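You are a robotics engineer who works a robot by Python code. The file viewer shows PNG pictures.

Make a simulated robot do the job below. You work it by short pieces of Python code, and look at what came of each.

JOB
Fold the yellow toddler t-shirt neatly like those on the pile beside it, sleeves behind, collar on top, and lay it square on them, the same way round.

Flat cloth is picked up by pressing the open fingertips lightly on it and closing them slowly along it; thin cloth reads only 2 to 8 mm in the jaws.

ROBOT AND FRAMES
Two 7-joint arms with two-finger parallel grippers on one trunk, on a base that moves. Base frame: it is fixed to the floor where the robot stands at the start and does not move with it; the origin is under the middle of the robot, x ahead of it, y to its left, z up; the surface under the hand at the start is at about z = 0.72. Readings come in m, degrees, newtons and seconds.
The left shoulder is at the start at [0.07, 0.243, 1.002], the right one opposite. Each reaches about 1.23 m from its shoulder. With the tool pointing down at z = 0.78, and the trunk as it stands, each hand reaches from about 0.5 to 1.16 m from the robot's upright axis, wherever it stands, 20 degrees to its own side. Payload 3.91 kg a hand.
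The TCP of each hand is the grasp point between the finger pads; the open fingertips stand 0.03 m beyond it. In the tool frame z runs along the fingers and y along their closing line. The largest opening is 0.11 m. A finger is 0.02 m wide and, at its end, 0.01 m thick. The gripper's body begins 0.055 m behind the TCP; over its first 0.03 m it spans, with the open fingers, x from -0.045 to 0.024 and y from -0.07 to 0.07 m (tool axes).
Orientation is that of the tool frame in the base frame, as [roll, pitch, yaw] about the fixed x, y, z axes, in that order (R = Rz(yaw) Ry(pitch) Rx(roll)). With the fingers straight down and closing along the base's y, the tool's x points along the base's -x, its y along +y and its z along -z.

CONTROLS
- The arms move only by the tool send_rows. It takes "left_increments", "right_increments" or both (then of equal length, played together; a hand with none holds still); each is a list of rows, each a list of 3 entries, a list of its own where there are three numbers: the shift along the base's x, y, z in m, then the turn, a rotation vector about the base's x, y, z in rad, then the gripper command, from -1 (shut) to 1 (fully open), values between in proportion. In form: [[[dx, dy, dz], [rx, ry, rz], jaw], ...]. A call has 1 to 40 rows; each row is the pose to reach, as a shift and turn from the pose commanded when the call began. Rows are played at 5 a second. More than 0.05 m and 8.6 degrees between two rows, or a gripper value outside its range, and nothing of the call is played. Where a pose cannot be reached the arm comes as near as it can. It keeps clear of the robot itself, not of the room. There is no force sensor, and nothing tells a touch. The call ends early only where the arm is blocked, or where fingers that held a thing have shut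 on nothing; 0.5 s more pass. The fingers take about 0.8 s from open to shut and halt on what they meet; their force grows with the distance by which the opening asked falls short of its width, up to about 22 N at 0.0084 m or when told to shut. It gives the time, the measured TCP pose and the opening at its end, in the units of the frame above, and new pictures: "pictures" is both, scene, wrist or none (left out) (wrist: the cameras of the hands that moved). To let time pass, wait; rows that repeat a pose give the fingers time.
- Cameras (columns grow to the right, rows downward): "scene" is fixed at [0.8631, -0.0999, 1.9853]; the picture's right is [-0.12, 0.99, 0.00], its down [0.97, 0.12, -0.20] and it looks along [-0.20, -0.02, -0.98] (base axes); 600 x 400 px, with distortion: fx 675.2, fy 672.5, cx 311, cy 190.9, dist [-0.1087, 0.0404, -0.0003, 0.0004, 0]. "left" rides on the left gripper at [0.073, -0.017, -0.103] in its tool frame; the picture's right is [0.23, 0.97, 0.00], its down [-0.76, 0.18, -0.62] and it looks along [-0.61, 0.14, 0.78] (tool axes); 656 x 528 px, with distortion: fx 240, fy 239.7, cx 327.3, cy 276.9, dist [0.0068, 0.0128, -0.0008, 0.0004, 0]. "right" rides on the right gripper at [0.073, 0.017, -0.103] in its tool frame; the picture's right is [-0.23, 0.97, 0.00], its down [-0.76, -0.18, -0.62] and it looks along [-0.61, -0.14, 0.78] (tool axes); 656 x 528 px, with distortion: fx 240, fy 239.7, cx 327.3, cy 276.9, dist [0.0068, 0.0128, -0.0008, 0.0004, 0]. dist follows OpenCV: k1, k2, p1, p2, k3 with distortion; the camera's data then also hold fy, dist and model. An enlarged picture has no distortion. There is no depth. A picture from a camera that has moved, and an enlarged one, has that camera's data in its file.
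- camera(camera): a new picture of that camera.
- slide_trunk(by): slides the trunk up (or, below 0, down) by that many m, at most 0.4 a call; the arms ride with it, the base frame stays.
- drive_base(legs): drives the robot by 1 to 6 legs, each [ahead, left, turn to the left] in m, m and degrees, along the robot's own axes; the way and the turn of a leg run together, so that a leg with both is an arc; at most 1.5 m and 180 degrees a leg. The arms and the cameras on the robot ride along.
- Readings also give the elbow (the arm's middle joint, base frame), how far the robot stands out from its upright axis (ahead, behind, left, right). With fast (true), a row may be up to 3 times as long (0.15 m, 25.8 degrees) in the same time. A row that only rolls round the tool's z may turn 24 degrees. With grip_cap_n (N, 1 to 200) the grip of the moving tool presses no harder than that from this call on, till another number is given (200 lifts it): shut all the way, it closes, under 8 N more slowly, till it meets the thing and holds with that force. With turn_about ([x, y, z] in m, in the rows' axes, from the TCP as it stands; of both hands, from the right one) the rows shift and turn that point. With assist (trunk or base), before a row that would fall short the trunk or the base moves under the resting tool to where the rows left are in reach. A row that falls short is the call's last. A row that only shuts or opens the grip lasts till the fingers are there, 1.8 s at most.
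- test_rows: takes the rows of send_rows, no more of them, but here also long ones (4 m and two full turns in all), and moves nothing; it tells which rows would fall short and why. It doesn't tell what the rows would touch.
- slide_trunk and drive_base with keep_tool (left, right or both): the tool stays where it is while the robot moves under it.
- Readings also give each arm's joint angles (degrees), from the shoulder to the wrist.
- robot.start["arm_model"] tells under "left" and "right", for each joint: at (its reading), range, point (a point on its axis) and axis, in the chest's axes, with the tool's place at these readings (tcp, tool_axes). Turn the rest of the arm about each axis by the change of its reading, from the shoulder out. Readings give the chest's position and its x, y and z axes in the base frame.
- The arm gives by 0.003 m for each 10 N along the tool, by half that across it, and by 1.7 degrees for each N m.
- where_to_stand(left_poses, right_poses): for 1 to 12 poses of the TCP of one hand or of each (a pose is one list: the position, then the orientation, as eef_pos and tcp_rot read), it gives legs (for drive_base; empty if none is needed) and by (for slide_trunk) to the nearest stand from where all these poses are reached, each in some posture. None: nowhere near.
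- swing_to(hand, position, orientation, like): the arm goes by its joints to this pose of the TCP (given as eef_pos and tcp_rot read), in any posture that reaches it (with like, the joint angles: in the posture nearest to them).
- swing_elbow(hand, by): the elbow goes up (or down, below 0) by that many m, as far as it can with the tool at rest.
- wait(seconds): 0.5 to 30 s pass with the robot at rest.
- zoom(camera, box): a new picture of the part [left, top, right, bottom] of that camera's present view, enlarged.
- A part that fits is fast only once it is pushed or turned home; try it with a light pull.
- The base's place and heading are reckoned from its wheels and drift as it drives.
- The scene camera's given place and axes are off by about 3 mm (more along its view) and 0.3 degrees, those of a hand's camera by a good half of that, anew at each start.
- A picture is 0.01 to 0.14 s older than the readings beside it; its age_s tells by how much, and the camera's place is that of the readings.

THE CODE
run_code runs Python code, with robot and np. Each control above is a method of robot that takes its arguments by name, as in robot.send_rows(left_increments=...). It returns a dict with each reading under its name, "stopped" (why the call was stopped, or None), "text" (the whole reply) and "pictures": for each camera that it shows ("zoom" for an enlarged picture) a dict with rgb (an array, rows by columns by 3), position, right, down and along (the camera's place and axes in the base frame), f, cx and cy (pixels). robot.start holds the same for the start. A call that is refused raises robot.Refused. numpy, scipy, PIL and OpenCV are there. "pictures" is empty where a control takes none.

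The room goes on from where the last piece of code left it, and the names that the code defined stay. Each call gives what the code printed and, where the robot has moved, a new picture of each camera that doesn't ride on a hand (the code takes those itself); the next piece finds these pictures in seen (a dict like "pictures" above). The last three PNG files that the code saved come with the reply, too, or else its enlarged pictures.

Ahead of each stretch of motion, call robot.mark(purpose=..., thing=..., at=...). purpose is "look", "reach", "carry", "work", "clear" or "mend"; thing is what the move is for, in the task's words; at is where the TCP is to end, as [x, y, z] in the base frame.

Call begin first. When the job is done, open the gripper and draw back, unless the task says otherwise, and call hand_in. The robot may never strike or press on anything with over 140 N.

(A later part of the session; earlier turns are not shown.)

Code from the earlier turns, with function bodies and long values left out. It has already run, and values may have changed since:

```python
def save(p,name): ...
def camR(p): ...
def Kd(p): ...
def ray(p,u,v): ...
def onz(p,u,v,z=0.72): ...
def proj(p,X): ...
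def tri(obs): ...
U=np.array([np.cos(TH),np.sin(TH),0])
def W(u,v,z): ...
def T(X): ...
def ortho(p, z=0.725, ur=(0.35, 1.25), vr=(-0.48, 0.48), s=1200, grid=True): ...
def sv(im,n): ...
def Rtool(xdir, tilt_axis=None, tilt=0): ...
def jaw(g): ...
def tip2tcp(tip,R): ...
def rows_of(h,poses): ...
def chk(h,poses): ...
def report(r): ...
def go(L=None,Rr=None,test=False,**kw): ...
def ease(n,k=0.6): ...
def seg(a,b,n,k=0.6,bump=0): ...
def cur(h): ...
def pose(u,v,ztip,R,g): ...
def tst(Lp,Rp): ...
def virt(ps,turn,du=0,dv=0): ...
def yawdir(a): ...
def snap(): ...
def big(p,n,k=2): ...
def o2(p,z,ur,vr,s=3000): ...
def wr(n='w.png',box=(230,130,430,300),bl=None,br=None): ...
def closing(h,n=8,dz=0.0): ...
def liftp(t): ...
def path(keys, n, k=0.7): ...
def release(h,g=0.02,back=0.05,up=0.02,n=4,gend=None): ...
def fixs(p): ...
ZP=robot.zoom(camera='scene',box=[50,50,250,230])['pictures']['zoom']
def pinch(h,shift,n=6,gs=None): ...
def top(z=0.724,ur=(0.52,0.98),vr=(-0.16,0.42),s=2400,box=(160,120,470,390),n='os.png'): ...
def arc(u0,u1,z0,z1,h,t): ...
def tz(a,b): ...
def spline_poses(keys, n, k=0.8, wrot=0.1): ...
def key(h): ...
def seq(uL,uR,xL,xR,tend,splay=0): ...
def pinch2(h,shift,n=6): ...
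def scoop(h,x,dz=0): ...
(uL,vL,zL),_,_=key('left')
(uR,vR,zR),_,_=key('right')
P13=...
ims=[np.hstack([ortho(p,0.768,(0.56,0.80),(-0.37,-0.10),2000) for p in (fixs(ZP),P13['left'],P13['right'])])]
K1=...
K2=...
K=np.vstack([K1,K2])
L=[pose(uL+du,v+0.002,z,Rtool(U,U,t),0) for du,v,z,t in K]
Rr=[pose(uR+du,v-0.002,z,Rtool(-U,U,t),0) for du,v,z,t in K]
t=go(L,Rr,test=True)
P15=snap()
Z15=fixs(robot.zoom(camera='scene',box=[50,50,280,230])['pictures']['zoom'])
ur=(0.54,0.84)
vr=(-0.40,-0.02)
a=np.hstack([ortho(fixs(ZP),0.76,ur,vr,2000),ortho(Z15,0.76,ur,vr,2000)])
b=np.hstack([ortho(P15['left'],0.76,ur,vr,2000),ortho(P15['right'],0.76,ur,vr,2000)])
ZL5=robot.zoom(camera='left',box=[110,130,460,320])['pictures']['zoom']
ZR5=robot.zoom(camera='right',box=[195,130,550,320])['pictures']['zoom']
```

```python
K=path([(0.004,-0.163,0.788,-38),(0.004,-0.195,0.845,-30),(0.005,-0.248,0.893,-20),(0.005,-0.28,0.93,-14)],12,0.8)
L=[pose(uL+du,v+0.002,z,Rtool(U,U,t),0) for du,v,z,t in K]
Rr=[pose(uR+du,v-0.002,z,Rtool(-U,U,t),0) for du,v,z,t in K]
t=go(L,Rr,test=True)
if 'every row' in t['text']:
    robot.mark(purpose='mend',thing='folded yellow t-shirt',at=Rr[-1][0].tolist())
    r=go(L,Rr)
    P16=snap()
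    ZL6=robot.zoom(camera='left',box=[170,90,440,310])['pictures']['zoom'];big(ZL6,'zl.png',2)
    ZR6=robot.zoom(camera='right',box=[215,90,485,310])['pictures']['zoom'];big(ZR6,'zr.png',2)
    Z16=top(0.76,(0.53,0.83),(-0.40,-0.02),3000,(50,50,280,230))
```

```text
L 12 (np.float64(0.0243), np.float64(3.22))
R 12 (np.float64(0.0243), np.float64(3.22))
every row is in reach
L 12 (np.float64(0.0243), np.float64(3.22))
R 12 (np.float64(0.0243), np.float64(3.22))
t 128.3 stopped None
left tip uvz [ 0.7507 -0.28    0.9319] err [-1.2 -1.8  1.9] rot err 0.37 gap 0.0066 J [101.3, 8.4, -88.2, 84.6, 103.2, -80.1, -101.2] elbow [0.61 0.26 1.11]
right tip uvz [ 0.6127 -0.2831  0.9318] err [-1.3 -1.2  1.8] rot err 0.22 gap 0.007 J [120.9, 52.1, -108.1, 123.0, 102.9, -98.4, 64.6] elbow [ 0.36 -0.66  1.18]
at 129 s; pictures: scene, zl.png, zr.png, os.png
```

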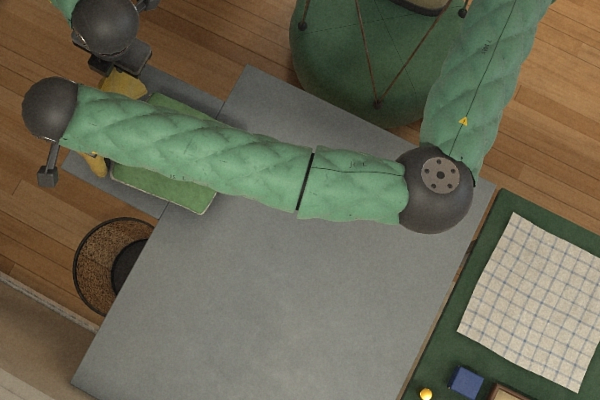

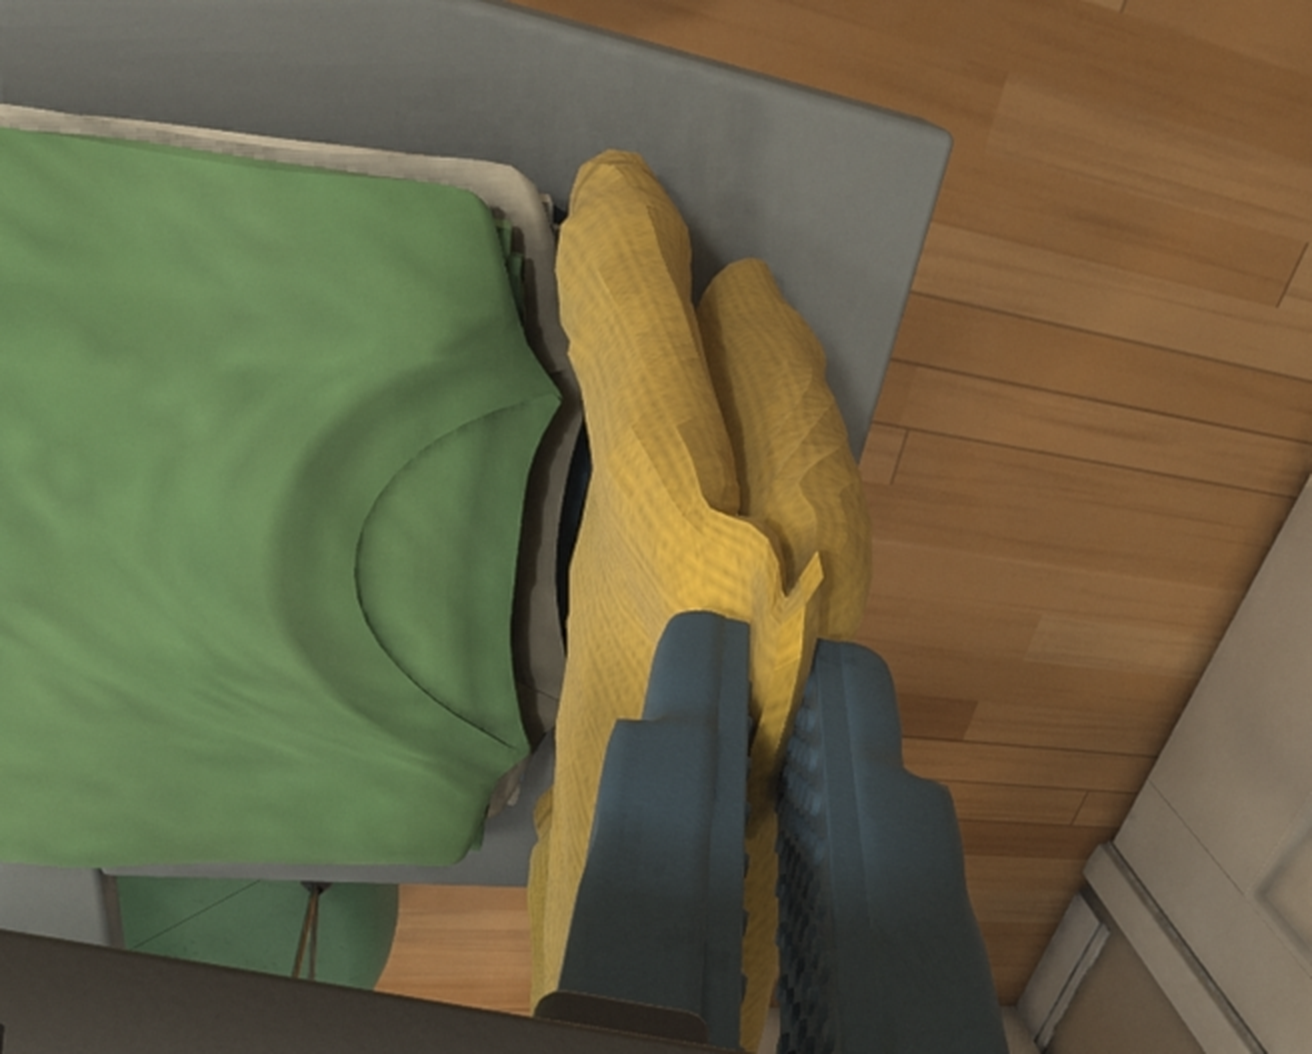

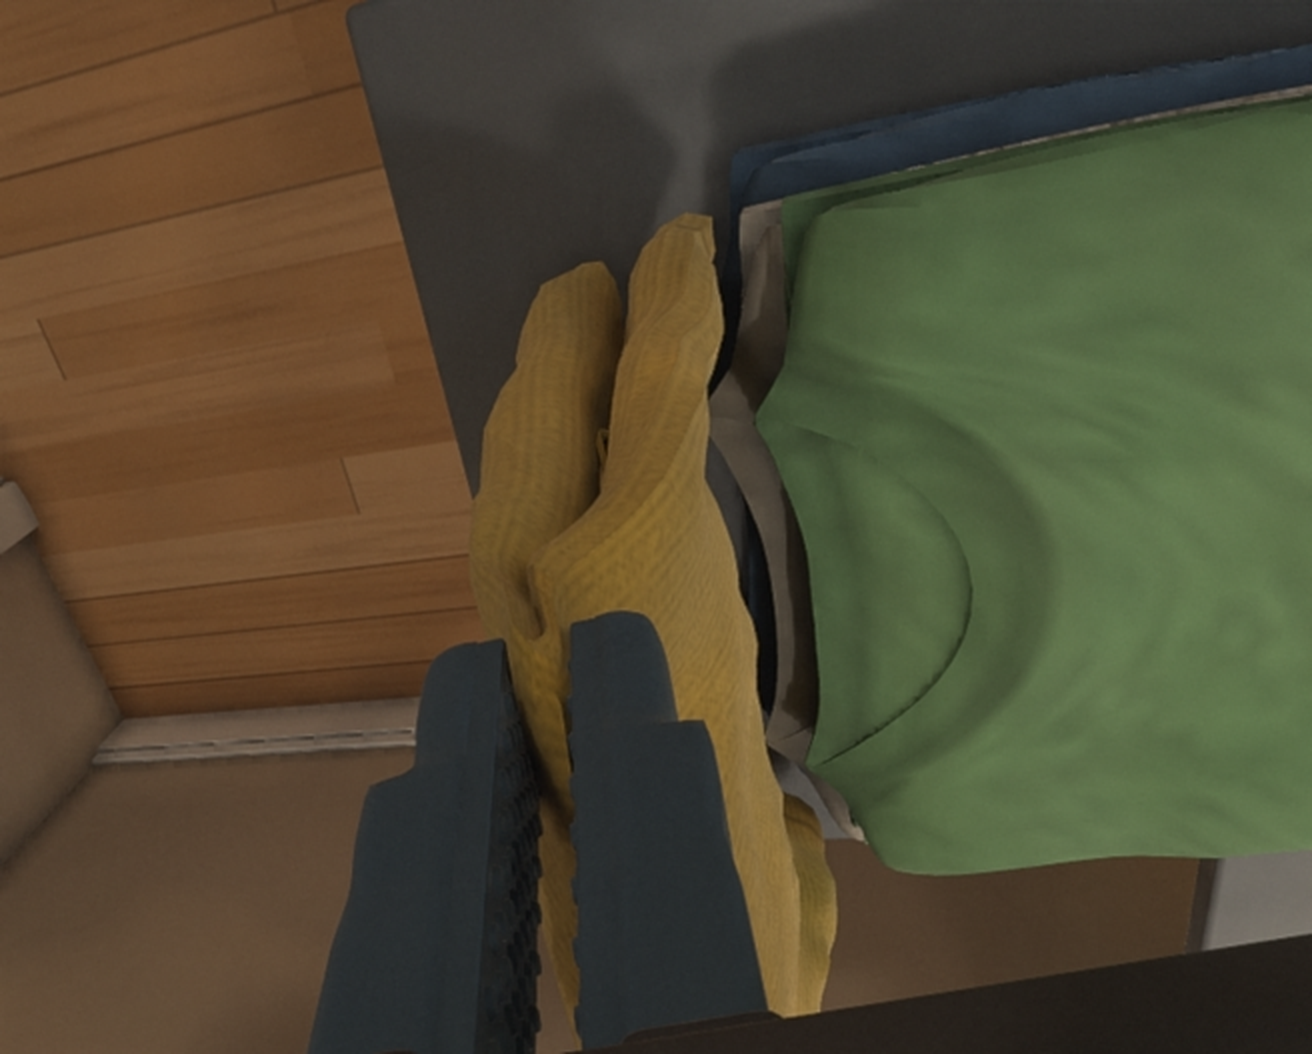

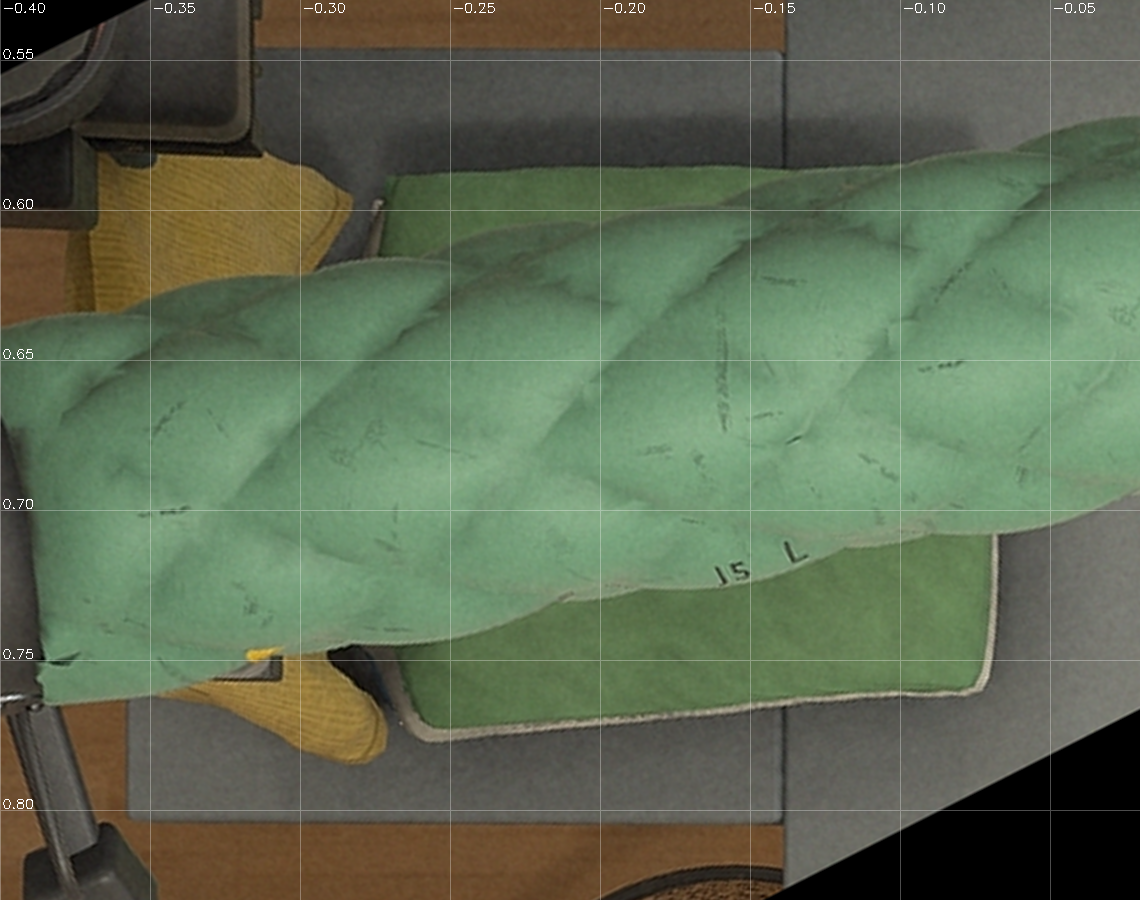

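```python
def sp(Z,u,v,z): 
    a=proj(Z,W(u,v,z))[0];return (Z,a[0],a[1])
def zp(Z,x,y): return (Z,x/2-.25,y/2-.25)
for nm,o in {'hem near':[sp(Z16,0.599,-0.284,0.76),zp(ZR6,706,220),zp(ZL6,537,825)],
 'hem near2':[zp(ZR6,700,216),zp(ZL6,541,800)],
 'hem far':[sp(Z16,0.777,-0.273,0.76),zp(ZL6,585,165),zp(ZR6,820,815)],
 'hem far2':[zp(ZL6,610,153),zp(ZR6,800,800)],
 'green tip far':[zp(ZL6,559,398),zp(ZR6,808,766)],
 'green tip near':[zp(ZL6,529,748),zp(ZR6,756,413)],
 'green sh far':[zp(ZL6,478,195),zp(ZR6,890,866),sp(Z16,0.771,-0.26,0.76)],
 'green sh near':[zp(ZL6,462,860),zp(ZR6,825,210)],
 'green neck':[zp(ZL6,357,570),zp(ZR6,970,590)]}.items():
    X,e=tri(o);print(nm,np.round(T(X),4),e)
sv(np.hstack([ortho(p,0.768,(0.56,0.80),(-0.35,-0.04),2200) for p in (P16['left'],P16['right'])]),'c.png')
```

```text
hem near [ 0.5946 -0.2854  0.7496] [[3.8, -0.8], [-2.7, 5.6], [1.5, -0.5]]
hem near2 [ 0.5939 -0.2874  0.735 ] [[0.2, -0.1], [0.2, -0.0]]
hem far [ 0.7771 -0.2774  0.7373] [[3.4, 3.6], [-0.4, 5.9], [-5.6, 2.5]]
hem far2 [ 0.7808 -0.2837  0.7206] [[-3.6, -0.8], [-2.6, 0.5]]
green tip far [ 0.7351 -0.2725  0.7674] [[-1.2, -0.2], [-1.0, 0.2]]
green tip near [ 0.6335 -0.276   0.7641] [[-0.9, -0.1], [-1.1, 0.3]]
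green sh far [ 0.7726 -0.2524  0.7706] [[2.7, 5.6], [-3.2, 2.2], [3.1, 2.8]]
green sh near [ 0.5927 -0.2578  0.7668] [[-3.5, -0.2], [-5.0, 1.3]]
green neck [ 0.685  -0.2275  0.7659] [[-1.3, -0.1], [-1.3, 0.2]]
at 129 s; pictures: c.png
```

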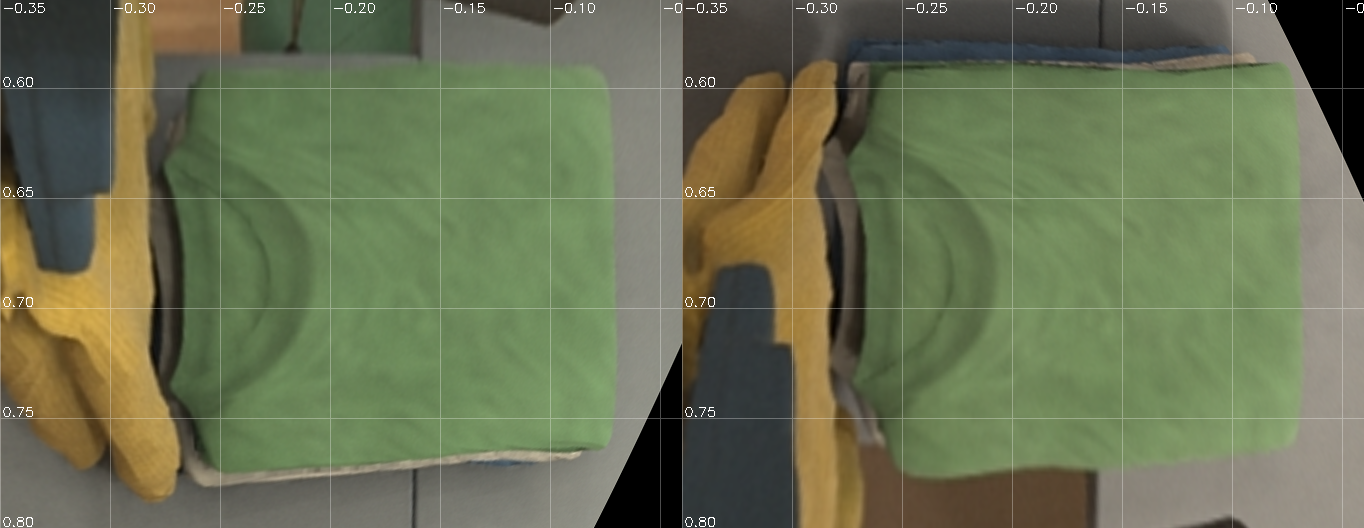

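```python
Kall=path([(0.005,-0.28,0.93,-14),(0.005,-0.255,0.940,-16),(0.004,-0.22,0.934,-21),(0.004,-0.181,0.912,-29),(0.003,-0.152,0.880,-36),(0.003,-0.117,0.835,-44),(0.002,-0.096,0.790,-48)],20,0.6)
mk=lambda K:([pose(uL+du,v+0.002,z,Rtool(U,U,t),0) for du,v,z,t in K],[pose(uR+du,v-0.002,z,Rtool(-U,U,t),0) for du,v,z,t in K])
go(*mk(Kall),test=True)
K=path([(0.005,-0.28,0.93,-14),(0.005,-0.255,0.940,-16),(0.004,-0.22,0.934,-21),(0.004,-0.181,0.912,-29),(0.003,-0.152,0.880,-36)],12,0.5)
L,Rr=mk(K)
t=go(L,Rr,test=True)
if 'every row' in t['text']:
    robot.mark(purpose='carry',thing='folded yellow t-shirt',at=pose(uR+0.002,-0.098,0.79,Rtool(-U,U,-48),0)[0].tolist())
    r=go(L,Rr)
    P17=snap()
    ZL7=robot.zoom(camera='left',box=[170,90,460,320])['pictures']['zoom'];big(ZL7,'zl.png',2)
    ZR7=robot.zoom(camera='right',box=[195,90,485,320])['pictures']['zoom'];big(ZR7,'zr.png',2)
    Z17=top(0.76,(0.53,0.83),(-0.40,-0.02),3000,(50,50,280,230))
```

```text
L 20 (np.float64(0.0189), np.float64(3.03))
R 20 (np.float64(0.0189), np.float64(3.03))
every row is in reach
L 12 (np.float64(0.0179), np.float64(2.96))
R 12 (np.float64(0.0179), np.float64(2.96))
every row is in reach
L 12 (np.float64(0.0179), np.float64(2.96))
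R 12 (np.float64(0.0179), np.float64(2.96))
t 132.1 stopped None
left tip uvz [ 0.7485 -0.1515  0.8824] err [-1.4 -1.5  2.4] rot err 0.1 gap 0.0066 J [90.2, 29.0, -83.0, 102.3, 100.7, -62.0, -106.1] elbow [0.58 0.45 1.01]
right tip uvz [ 0.6105 -0.1547  0.881 ] err [-1.5 -0.7  1. ] rot err 0.14 gap 0.007 J [121.0, 27.0, -116.5, 119.9, 103.3, -103.1, 80.9] elbow [ 0.48 -0.48  1.24]
at 132 s; pictures: scene, zl.png, zr.png, os.png
```

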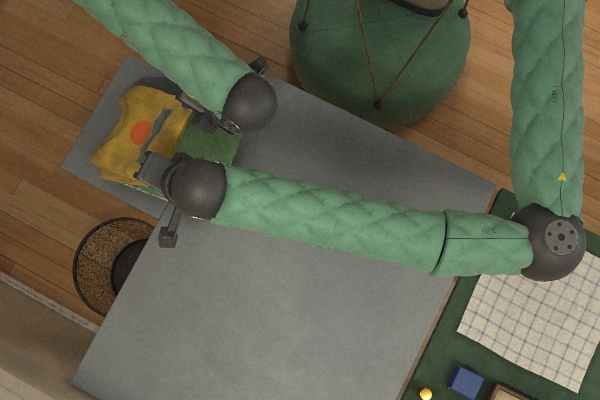

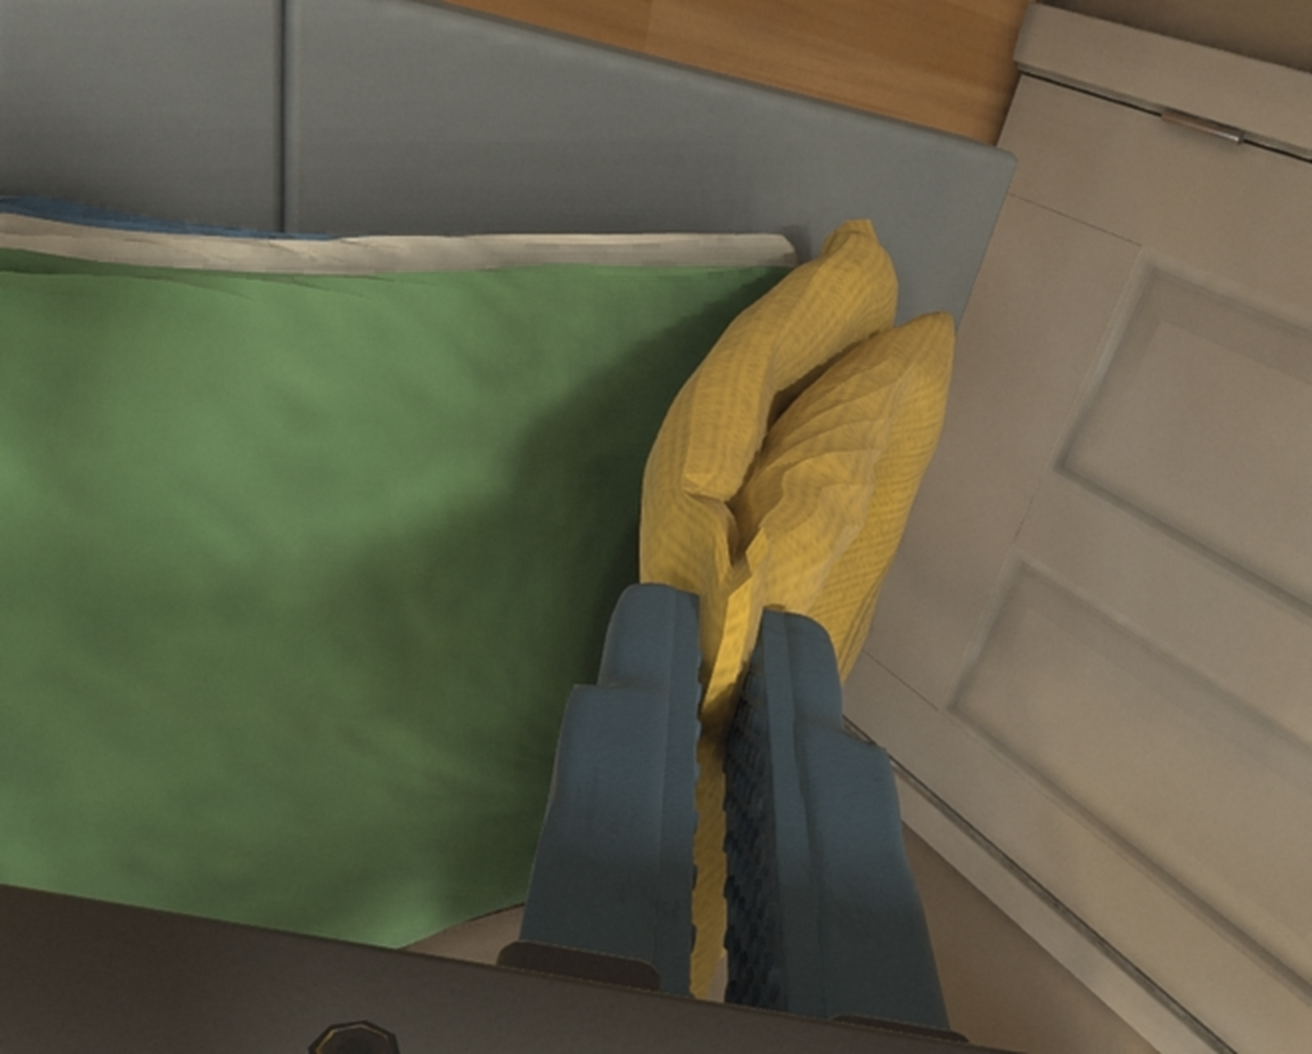

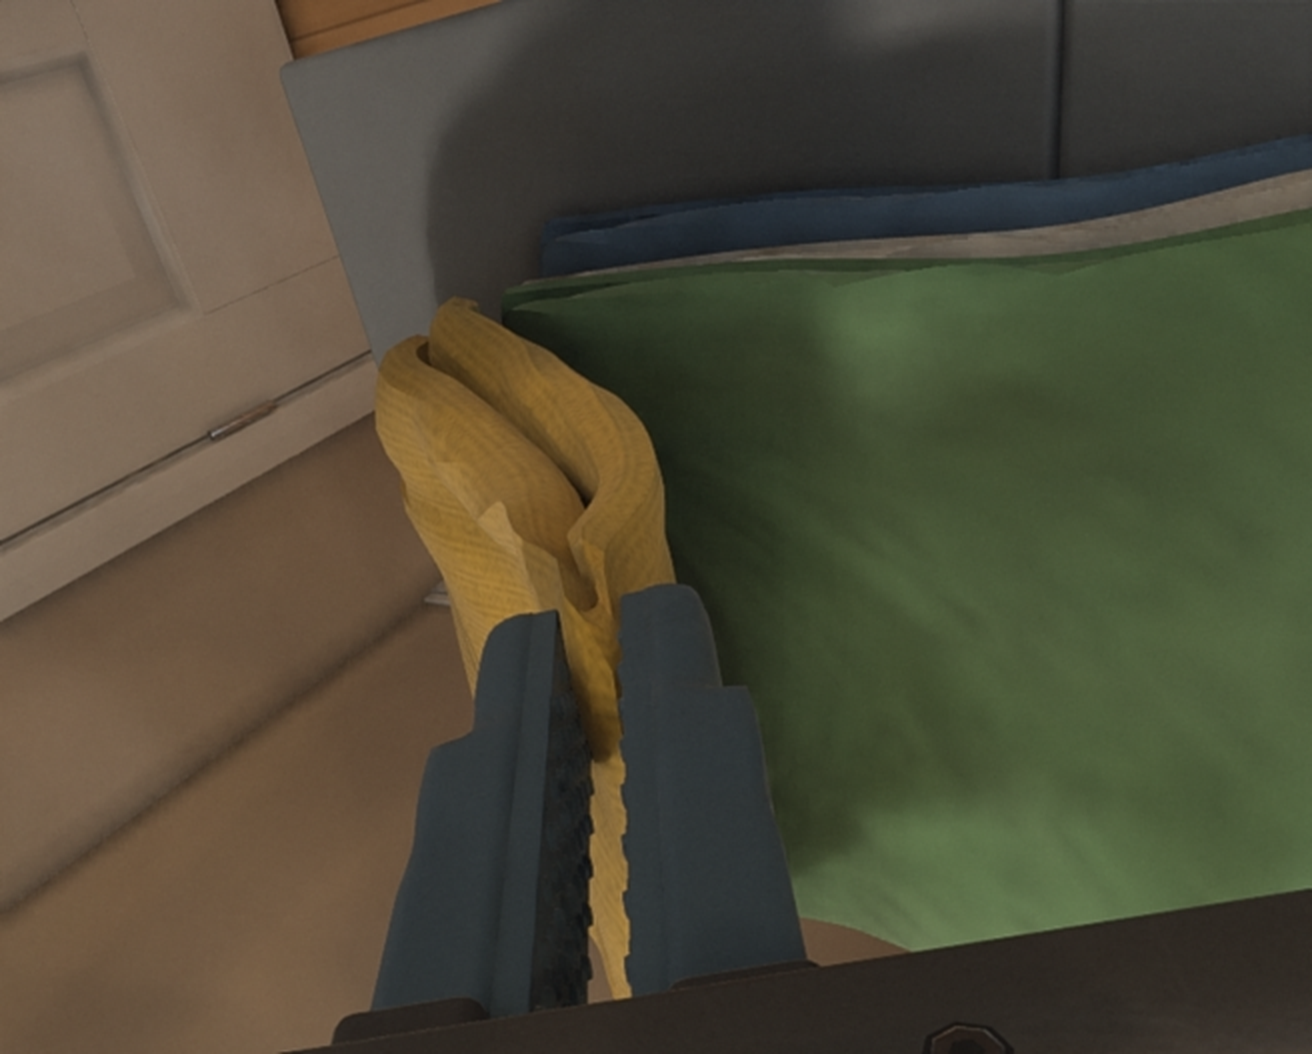

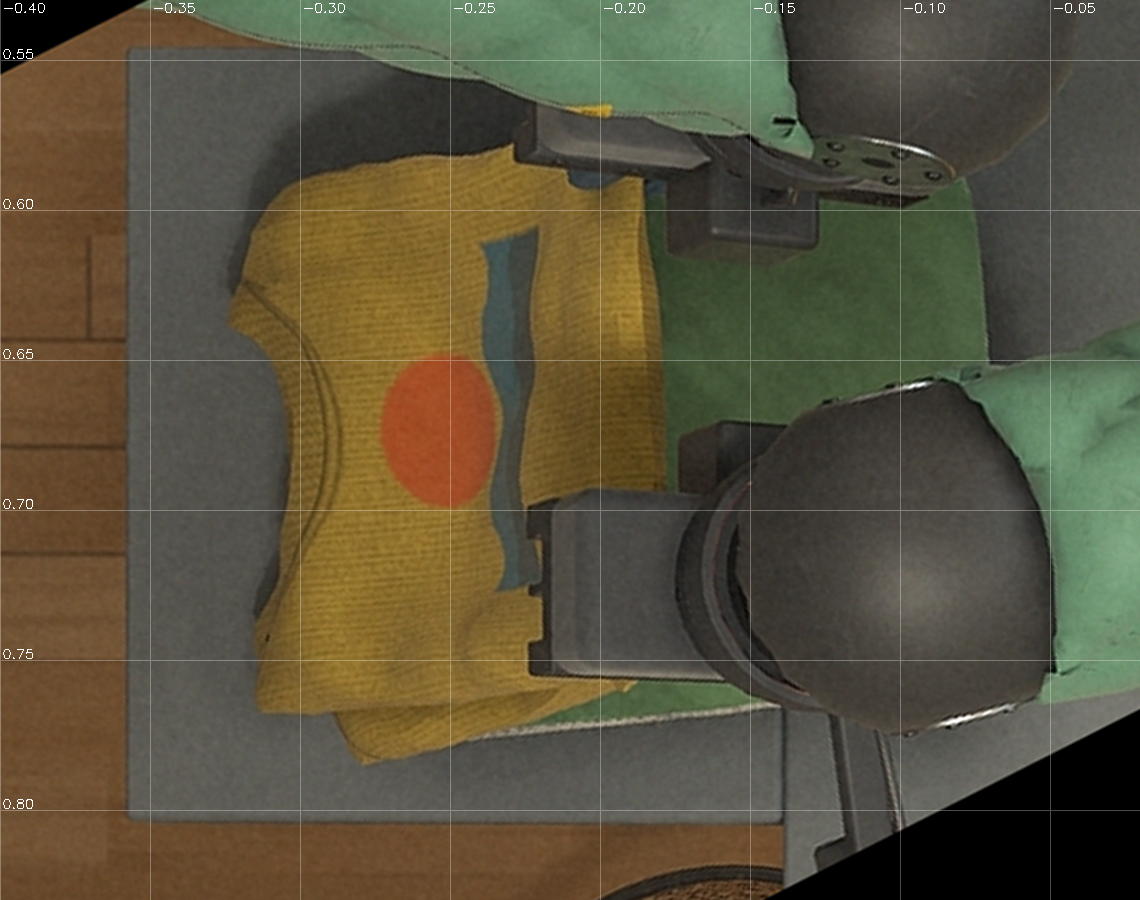

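```python
K=path([(0.003,-0.152,0.880,-36),(0.002,-0.125,0.868,-41),(0.001,-0.100,0.828,-46),(0.001,-0.091,0.791,-48)],10,0.6)
L,Rr=mk(K)
t=go(L,Rr,test=True)
if 'every row' in t['text']:
    r=go(L,Rr)
    P18=snap()
    ZL8=robot.zoom(camera='left',box=[210,120,480,335])['pictures']['zoom'];big(ZL8,'zl.png',2)
    ZR8=robot.zoom(camera='right',box=[175,120,445,335])['pictures']['zoom'];big(ZR8,'zr.png',2)
    Z18=top(0.775,(0.53,0.83),(-0.40,-0.02),3000,(50,50,280,230))
```

```text
L 10 (np.float64(0.0168), np.float64(1.89))
R 10 (np.float64(0.0168), np.float64(1.89))
every row is in reach
L 10 (np.float64(0.0168), np.float64(1.89))
R 10 (np.float64(0.0168), np.float64(1.89))
t 135.3 stopped None
left tip uvz [ 0.7463 -0.09    0.7926] err [-1.6 -1.1  1.7] rot err 0.22 gap 0.0066 J [78.3, 38.3, -81.0, 106.9, 100.7, -49.8, -116.6] elbow [0.53 0.53 0.92]
right tip uvz [ 0.6083 -0.0939  0.7927] err [-1.6 -1.1  1.8] rot err 0.46 gap 0.007 J [117.1, 11.7, -124.6, 114.6, 103.6, -102.3, 88.2] elbow [ 0.54 -0.34  1.23]
at 136 s; pictures: scene, zl.png, zr.png, os.png
```

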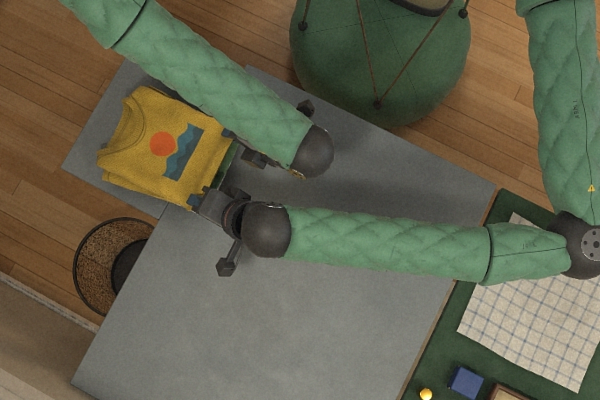

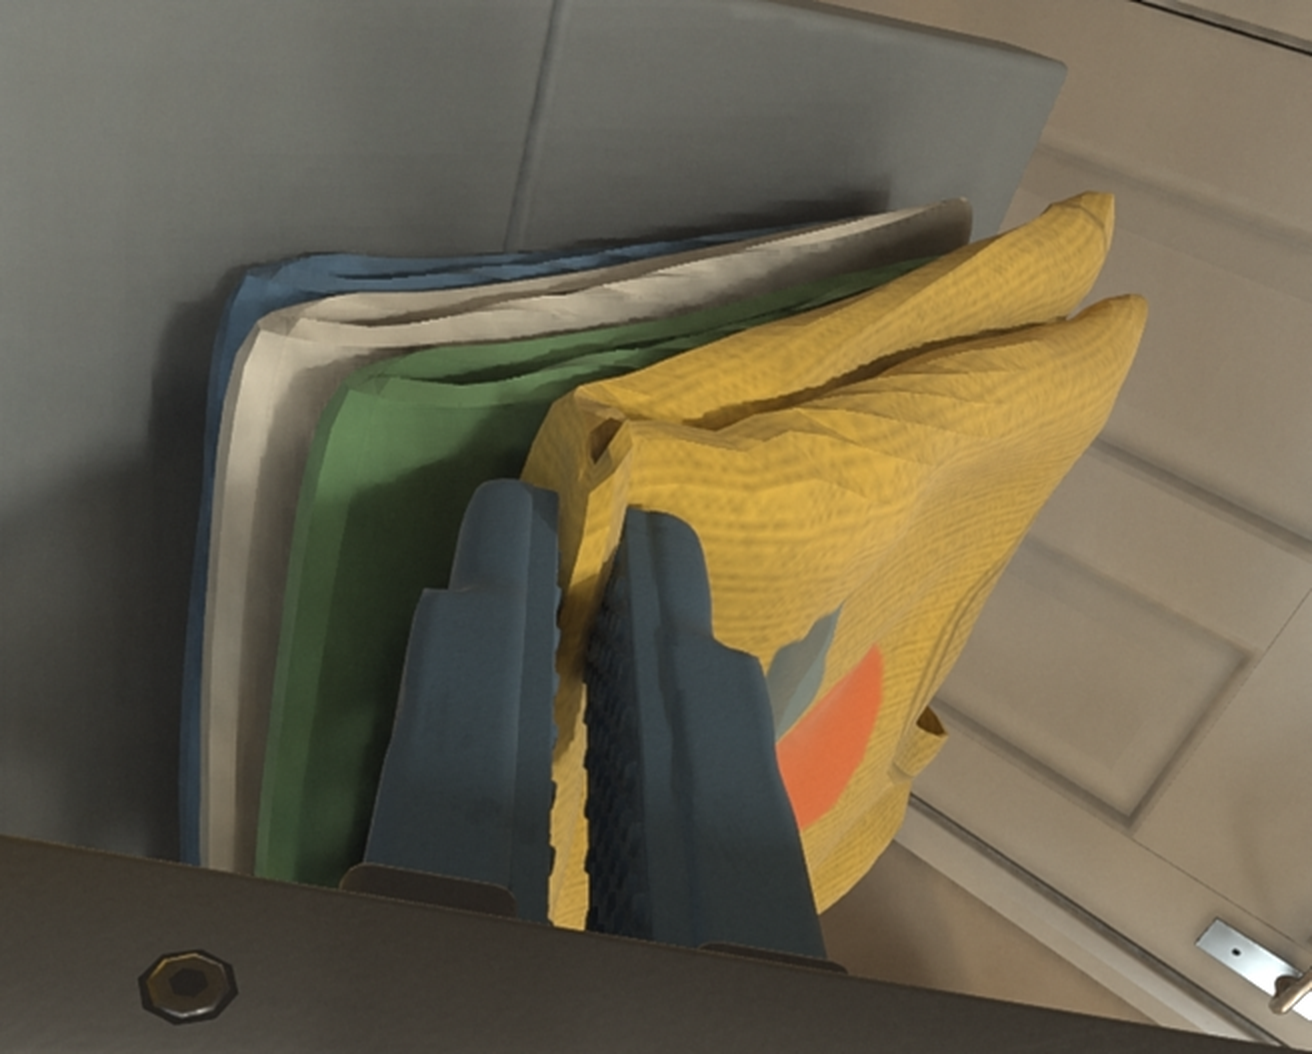

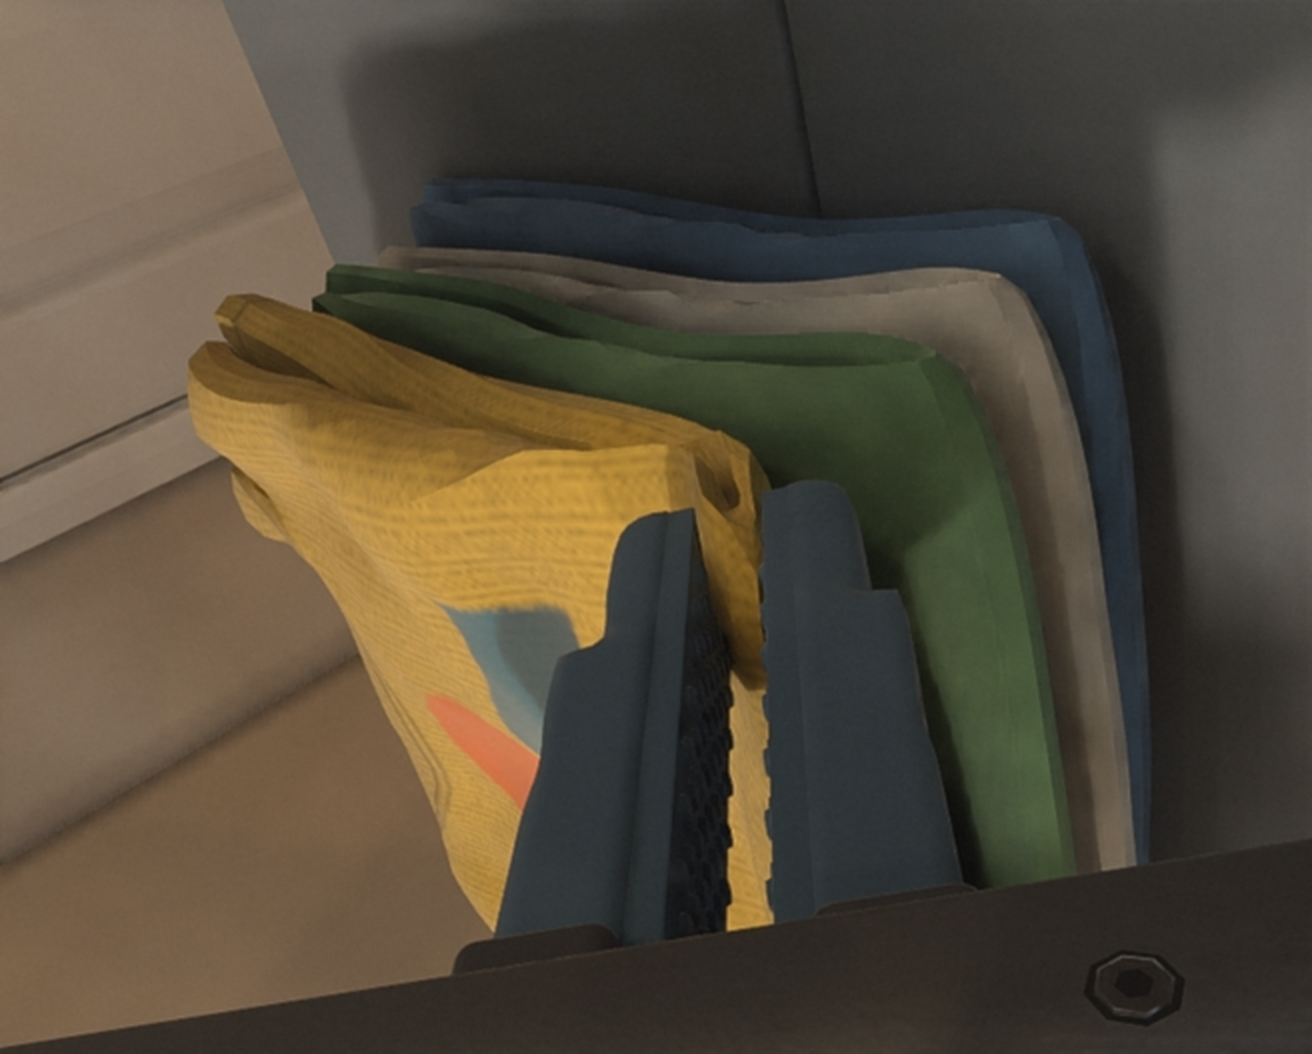

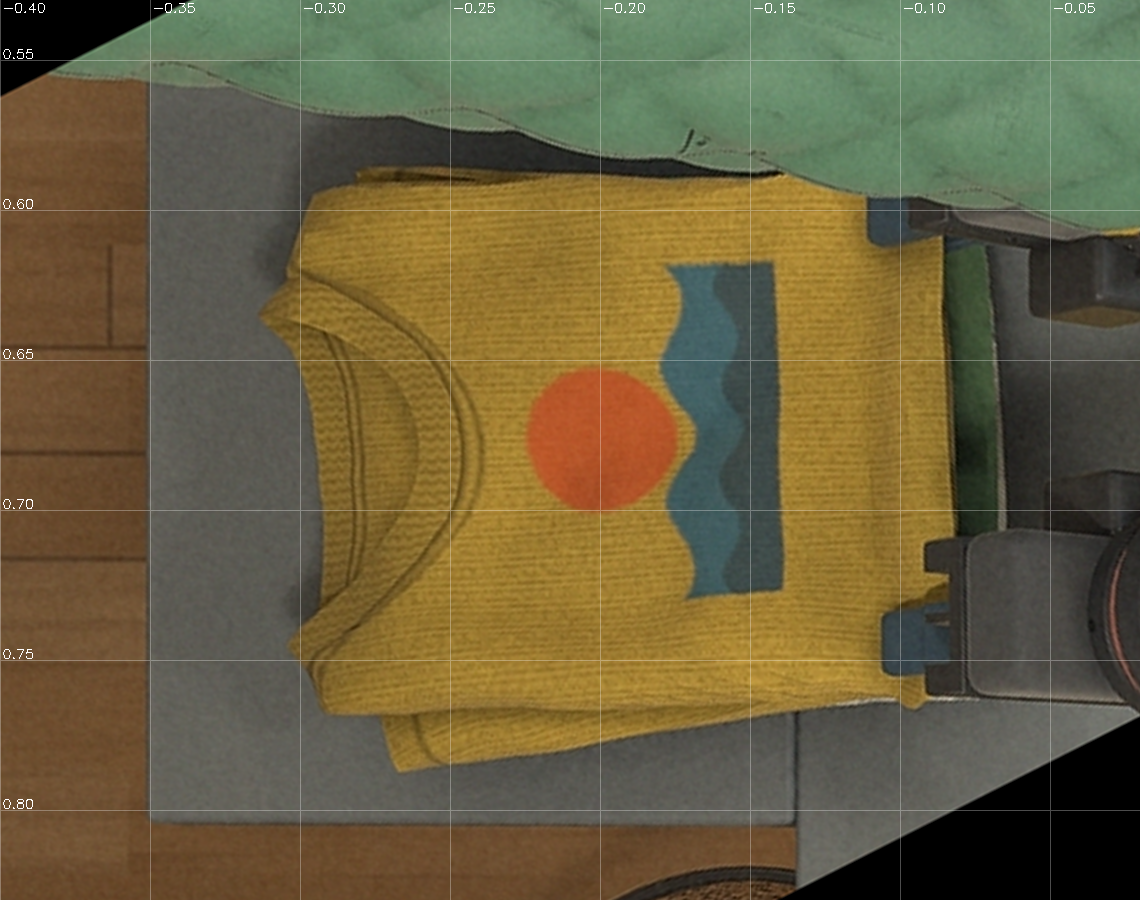

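```python
ks=[(-0.086,0.790,-48,0),(-0.083,0.789,-48,0),(-0.083,0.7895,-48,0.022),(-0.072,0.791,-48,0.022),(-0.056,0.794,-46,0.022),(-0.040,0.797,-41,0.022),(-0.028,0.797,-35,0.022)]
L=[pose(uL+0.001,v+0.002,z,Rtool(U,U,t),g) for v,z,t,g in ks]
Rr=[pose(uR+0.001,v-0.002,z,Rtool(-U,U,t),g) for v,z,t,g in ks]
t=go(L,Rr,test=True)
if 'every row' in t['text']:
    robot.mark(purpose='clear',thing='folded yellow t-shirt',at=Rr[-1][0].tolist())
    r=go(L,Rr)
    P19=snap()
    ZL9=robot.zoom(camera='left',box=[280,130,520,335])['pictures']['zoom'];big(ZL9,'zl.png',2)
    ZR9=robot.zoom(camera='right',box=[135,130,375,335])['pictures']['zoom'];big(ZR9,'zr.png',2)
    Z19=top(0.78,(0.53,0.83),(-0.40,-0.02),3000,(50,50,280,230))
```

```text
L 7 (np.float64(0.0157), np.float64(6.0))
R 7 (np.float64(0.0157), np.float64(6.0))
every row is in reach
L 7 (np.float64(0.0157), np.float64(6.0))
R 7 (np.float64(0.0157), np.float64(6.0))
t 138.2 stopped None
left tip uvz [ 0.7463 -0.0281  0.7987] err [-1.7 -2.1  1.6] rot err 0.14 gap 0.0215 J [84.5, 41.1, -84.7, 108.1, 99.7, -60.3, -114.2] elbow [0.52 0.55 0.96]
right tip uvz [ 0.6083 -0.0322  0.7981] err [-1.6 -2.2  1.1] rot err 0.2 gap 0.0218 J [115.3, 12.4, -117.9, 113.1, 105.0, -96.3, 88.6] elbow [ 0.55 -0.35  1.22]
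at 138 s; pictures: scene, zl.png, zr.png, os.png
```

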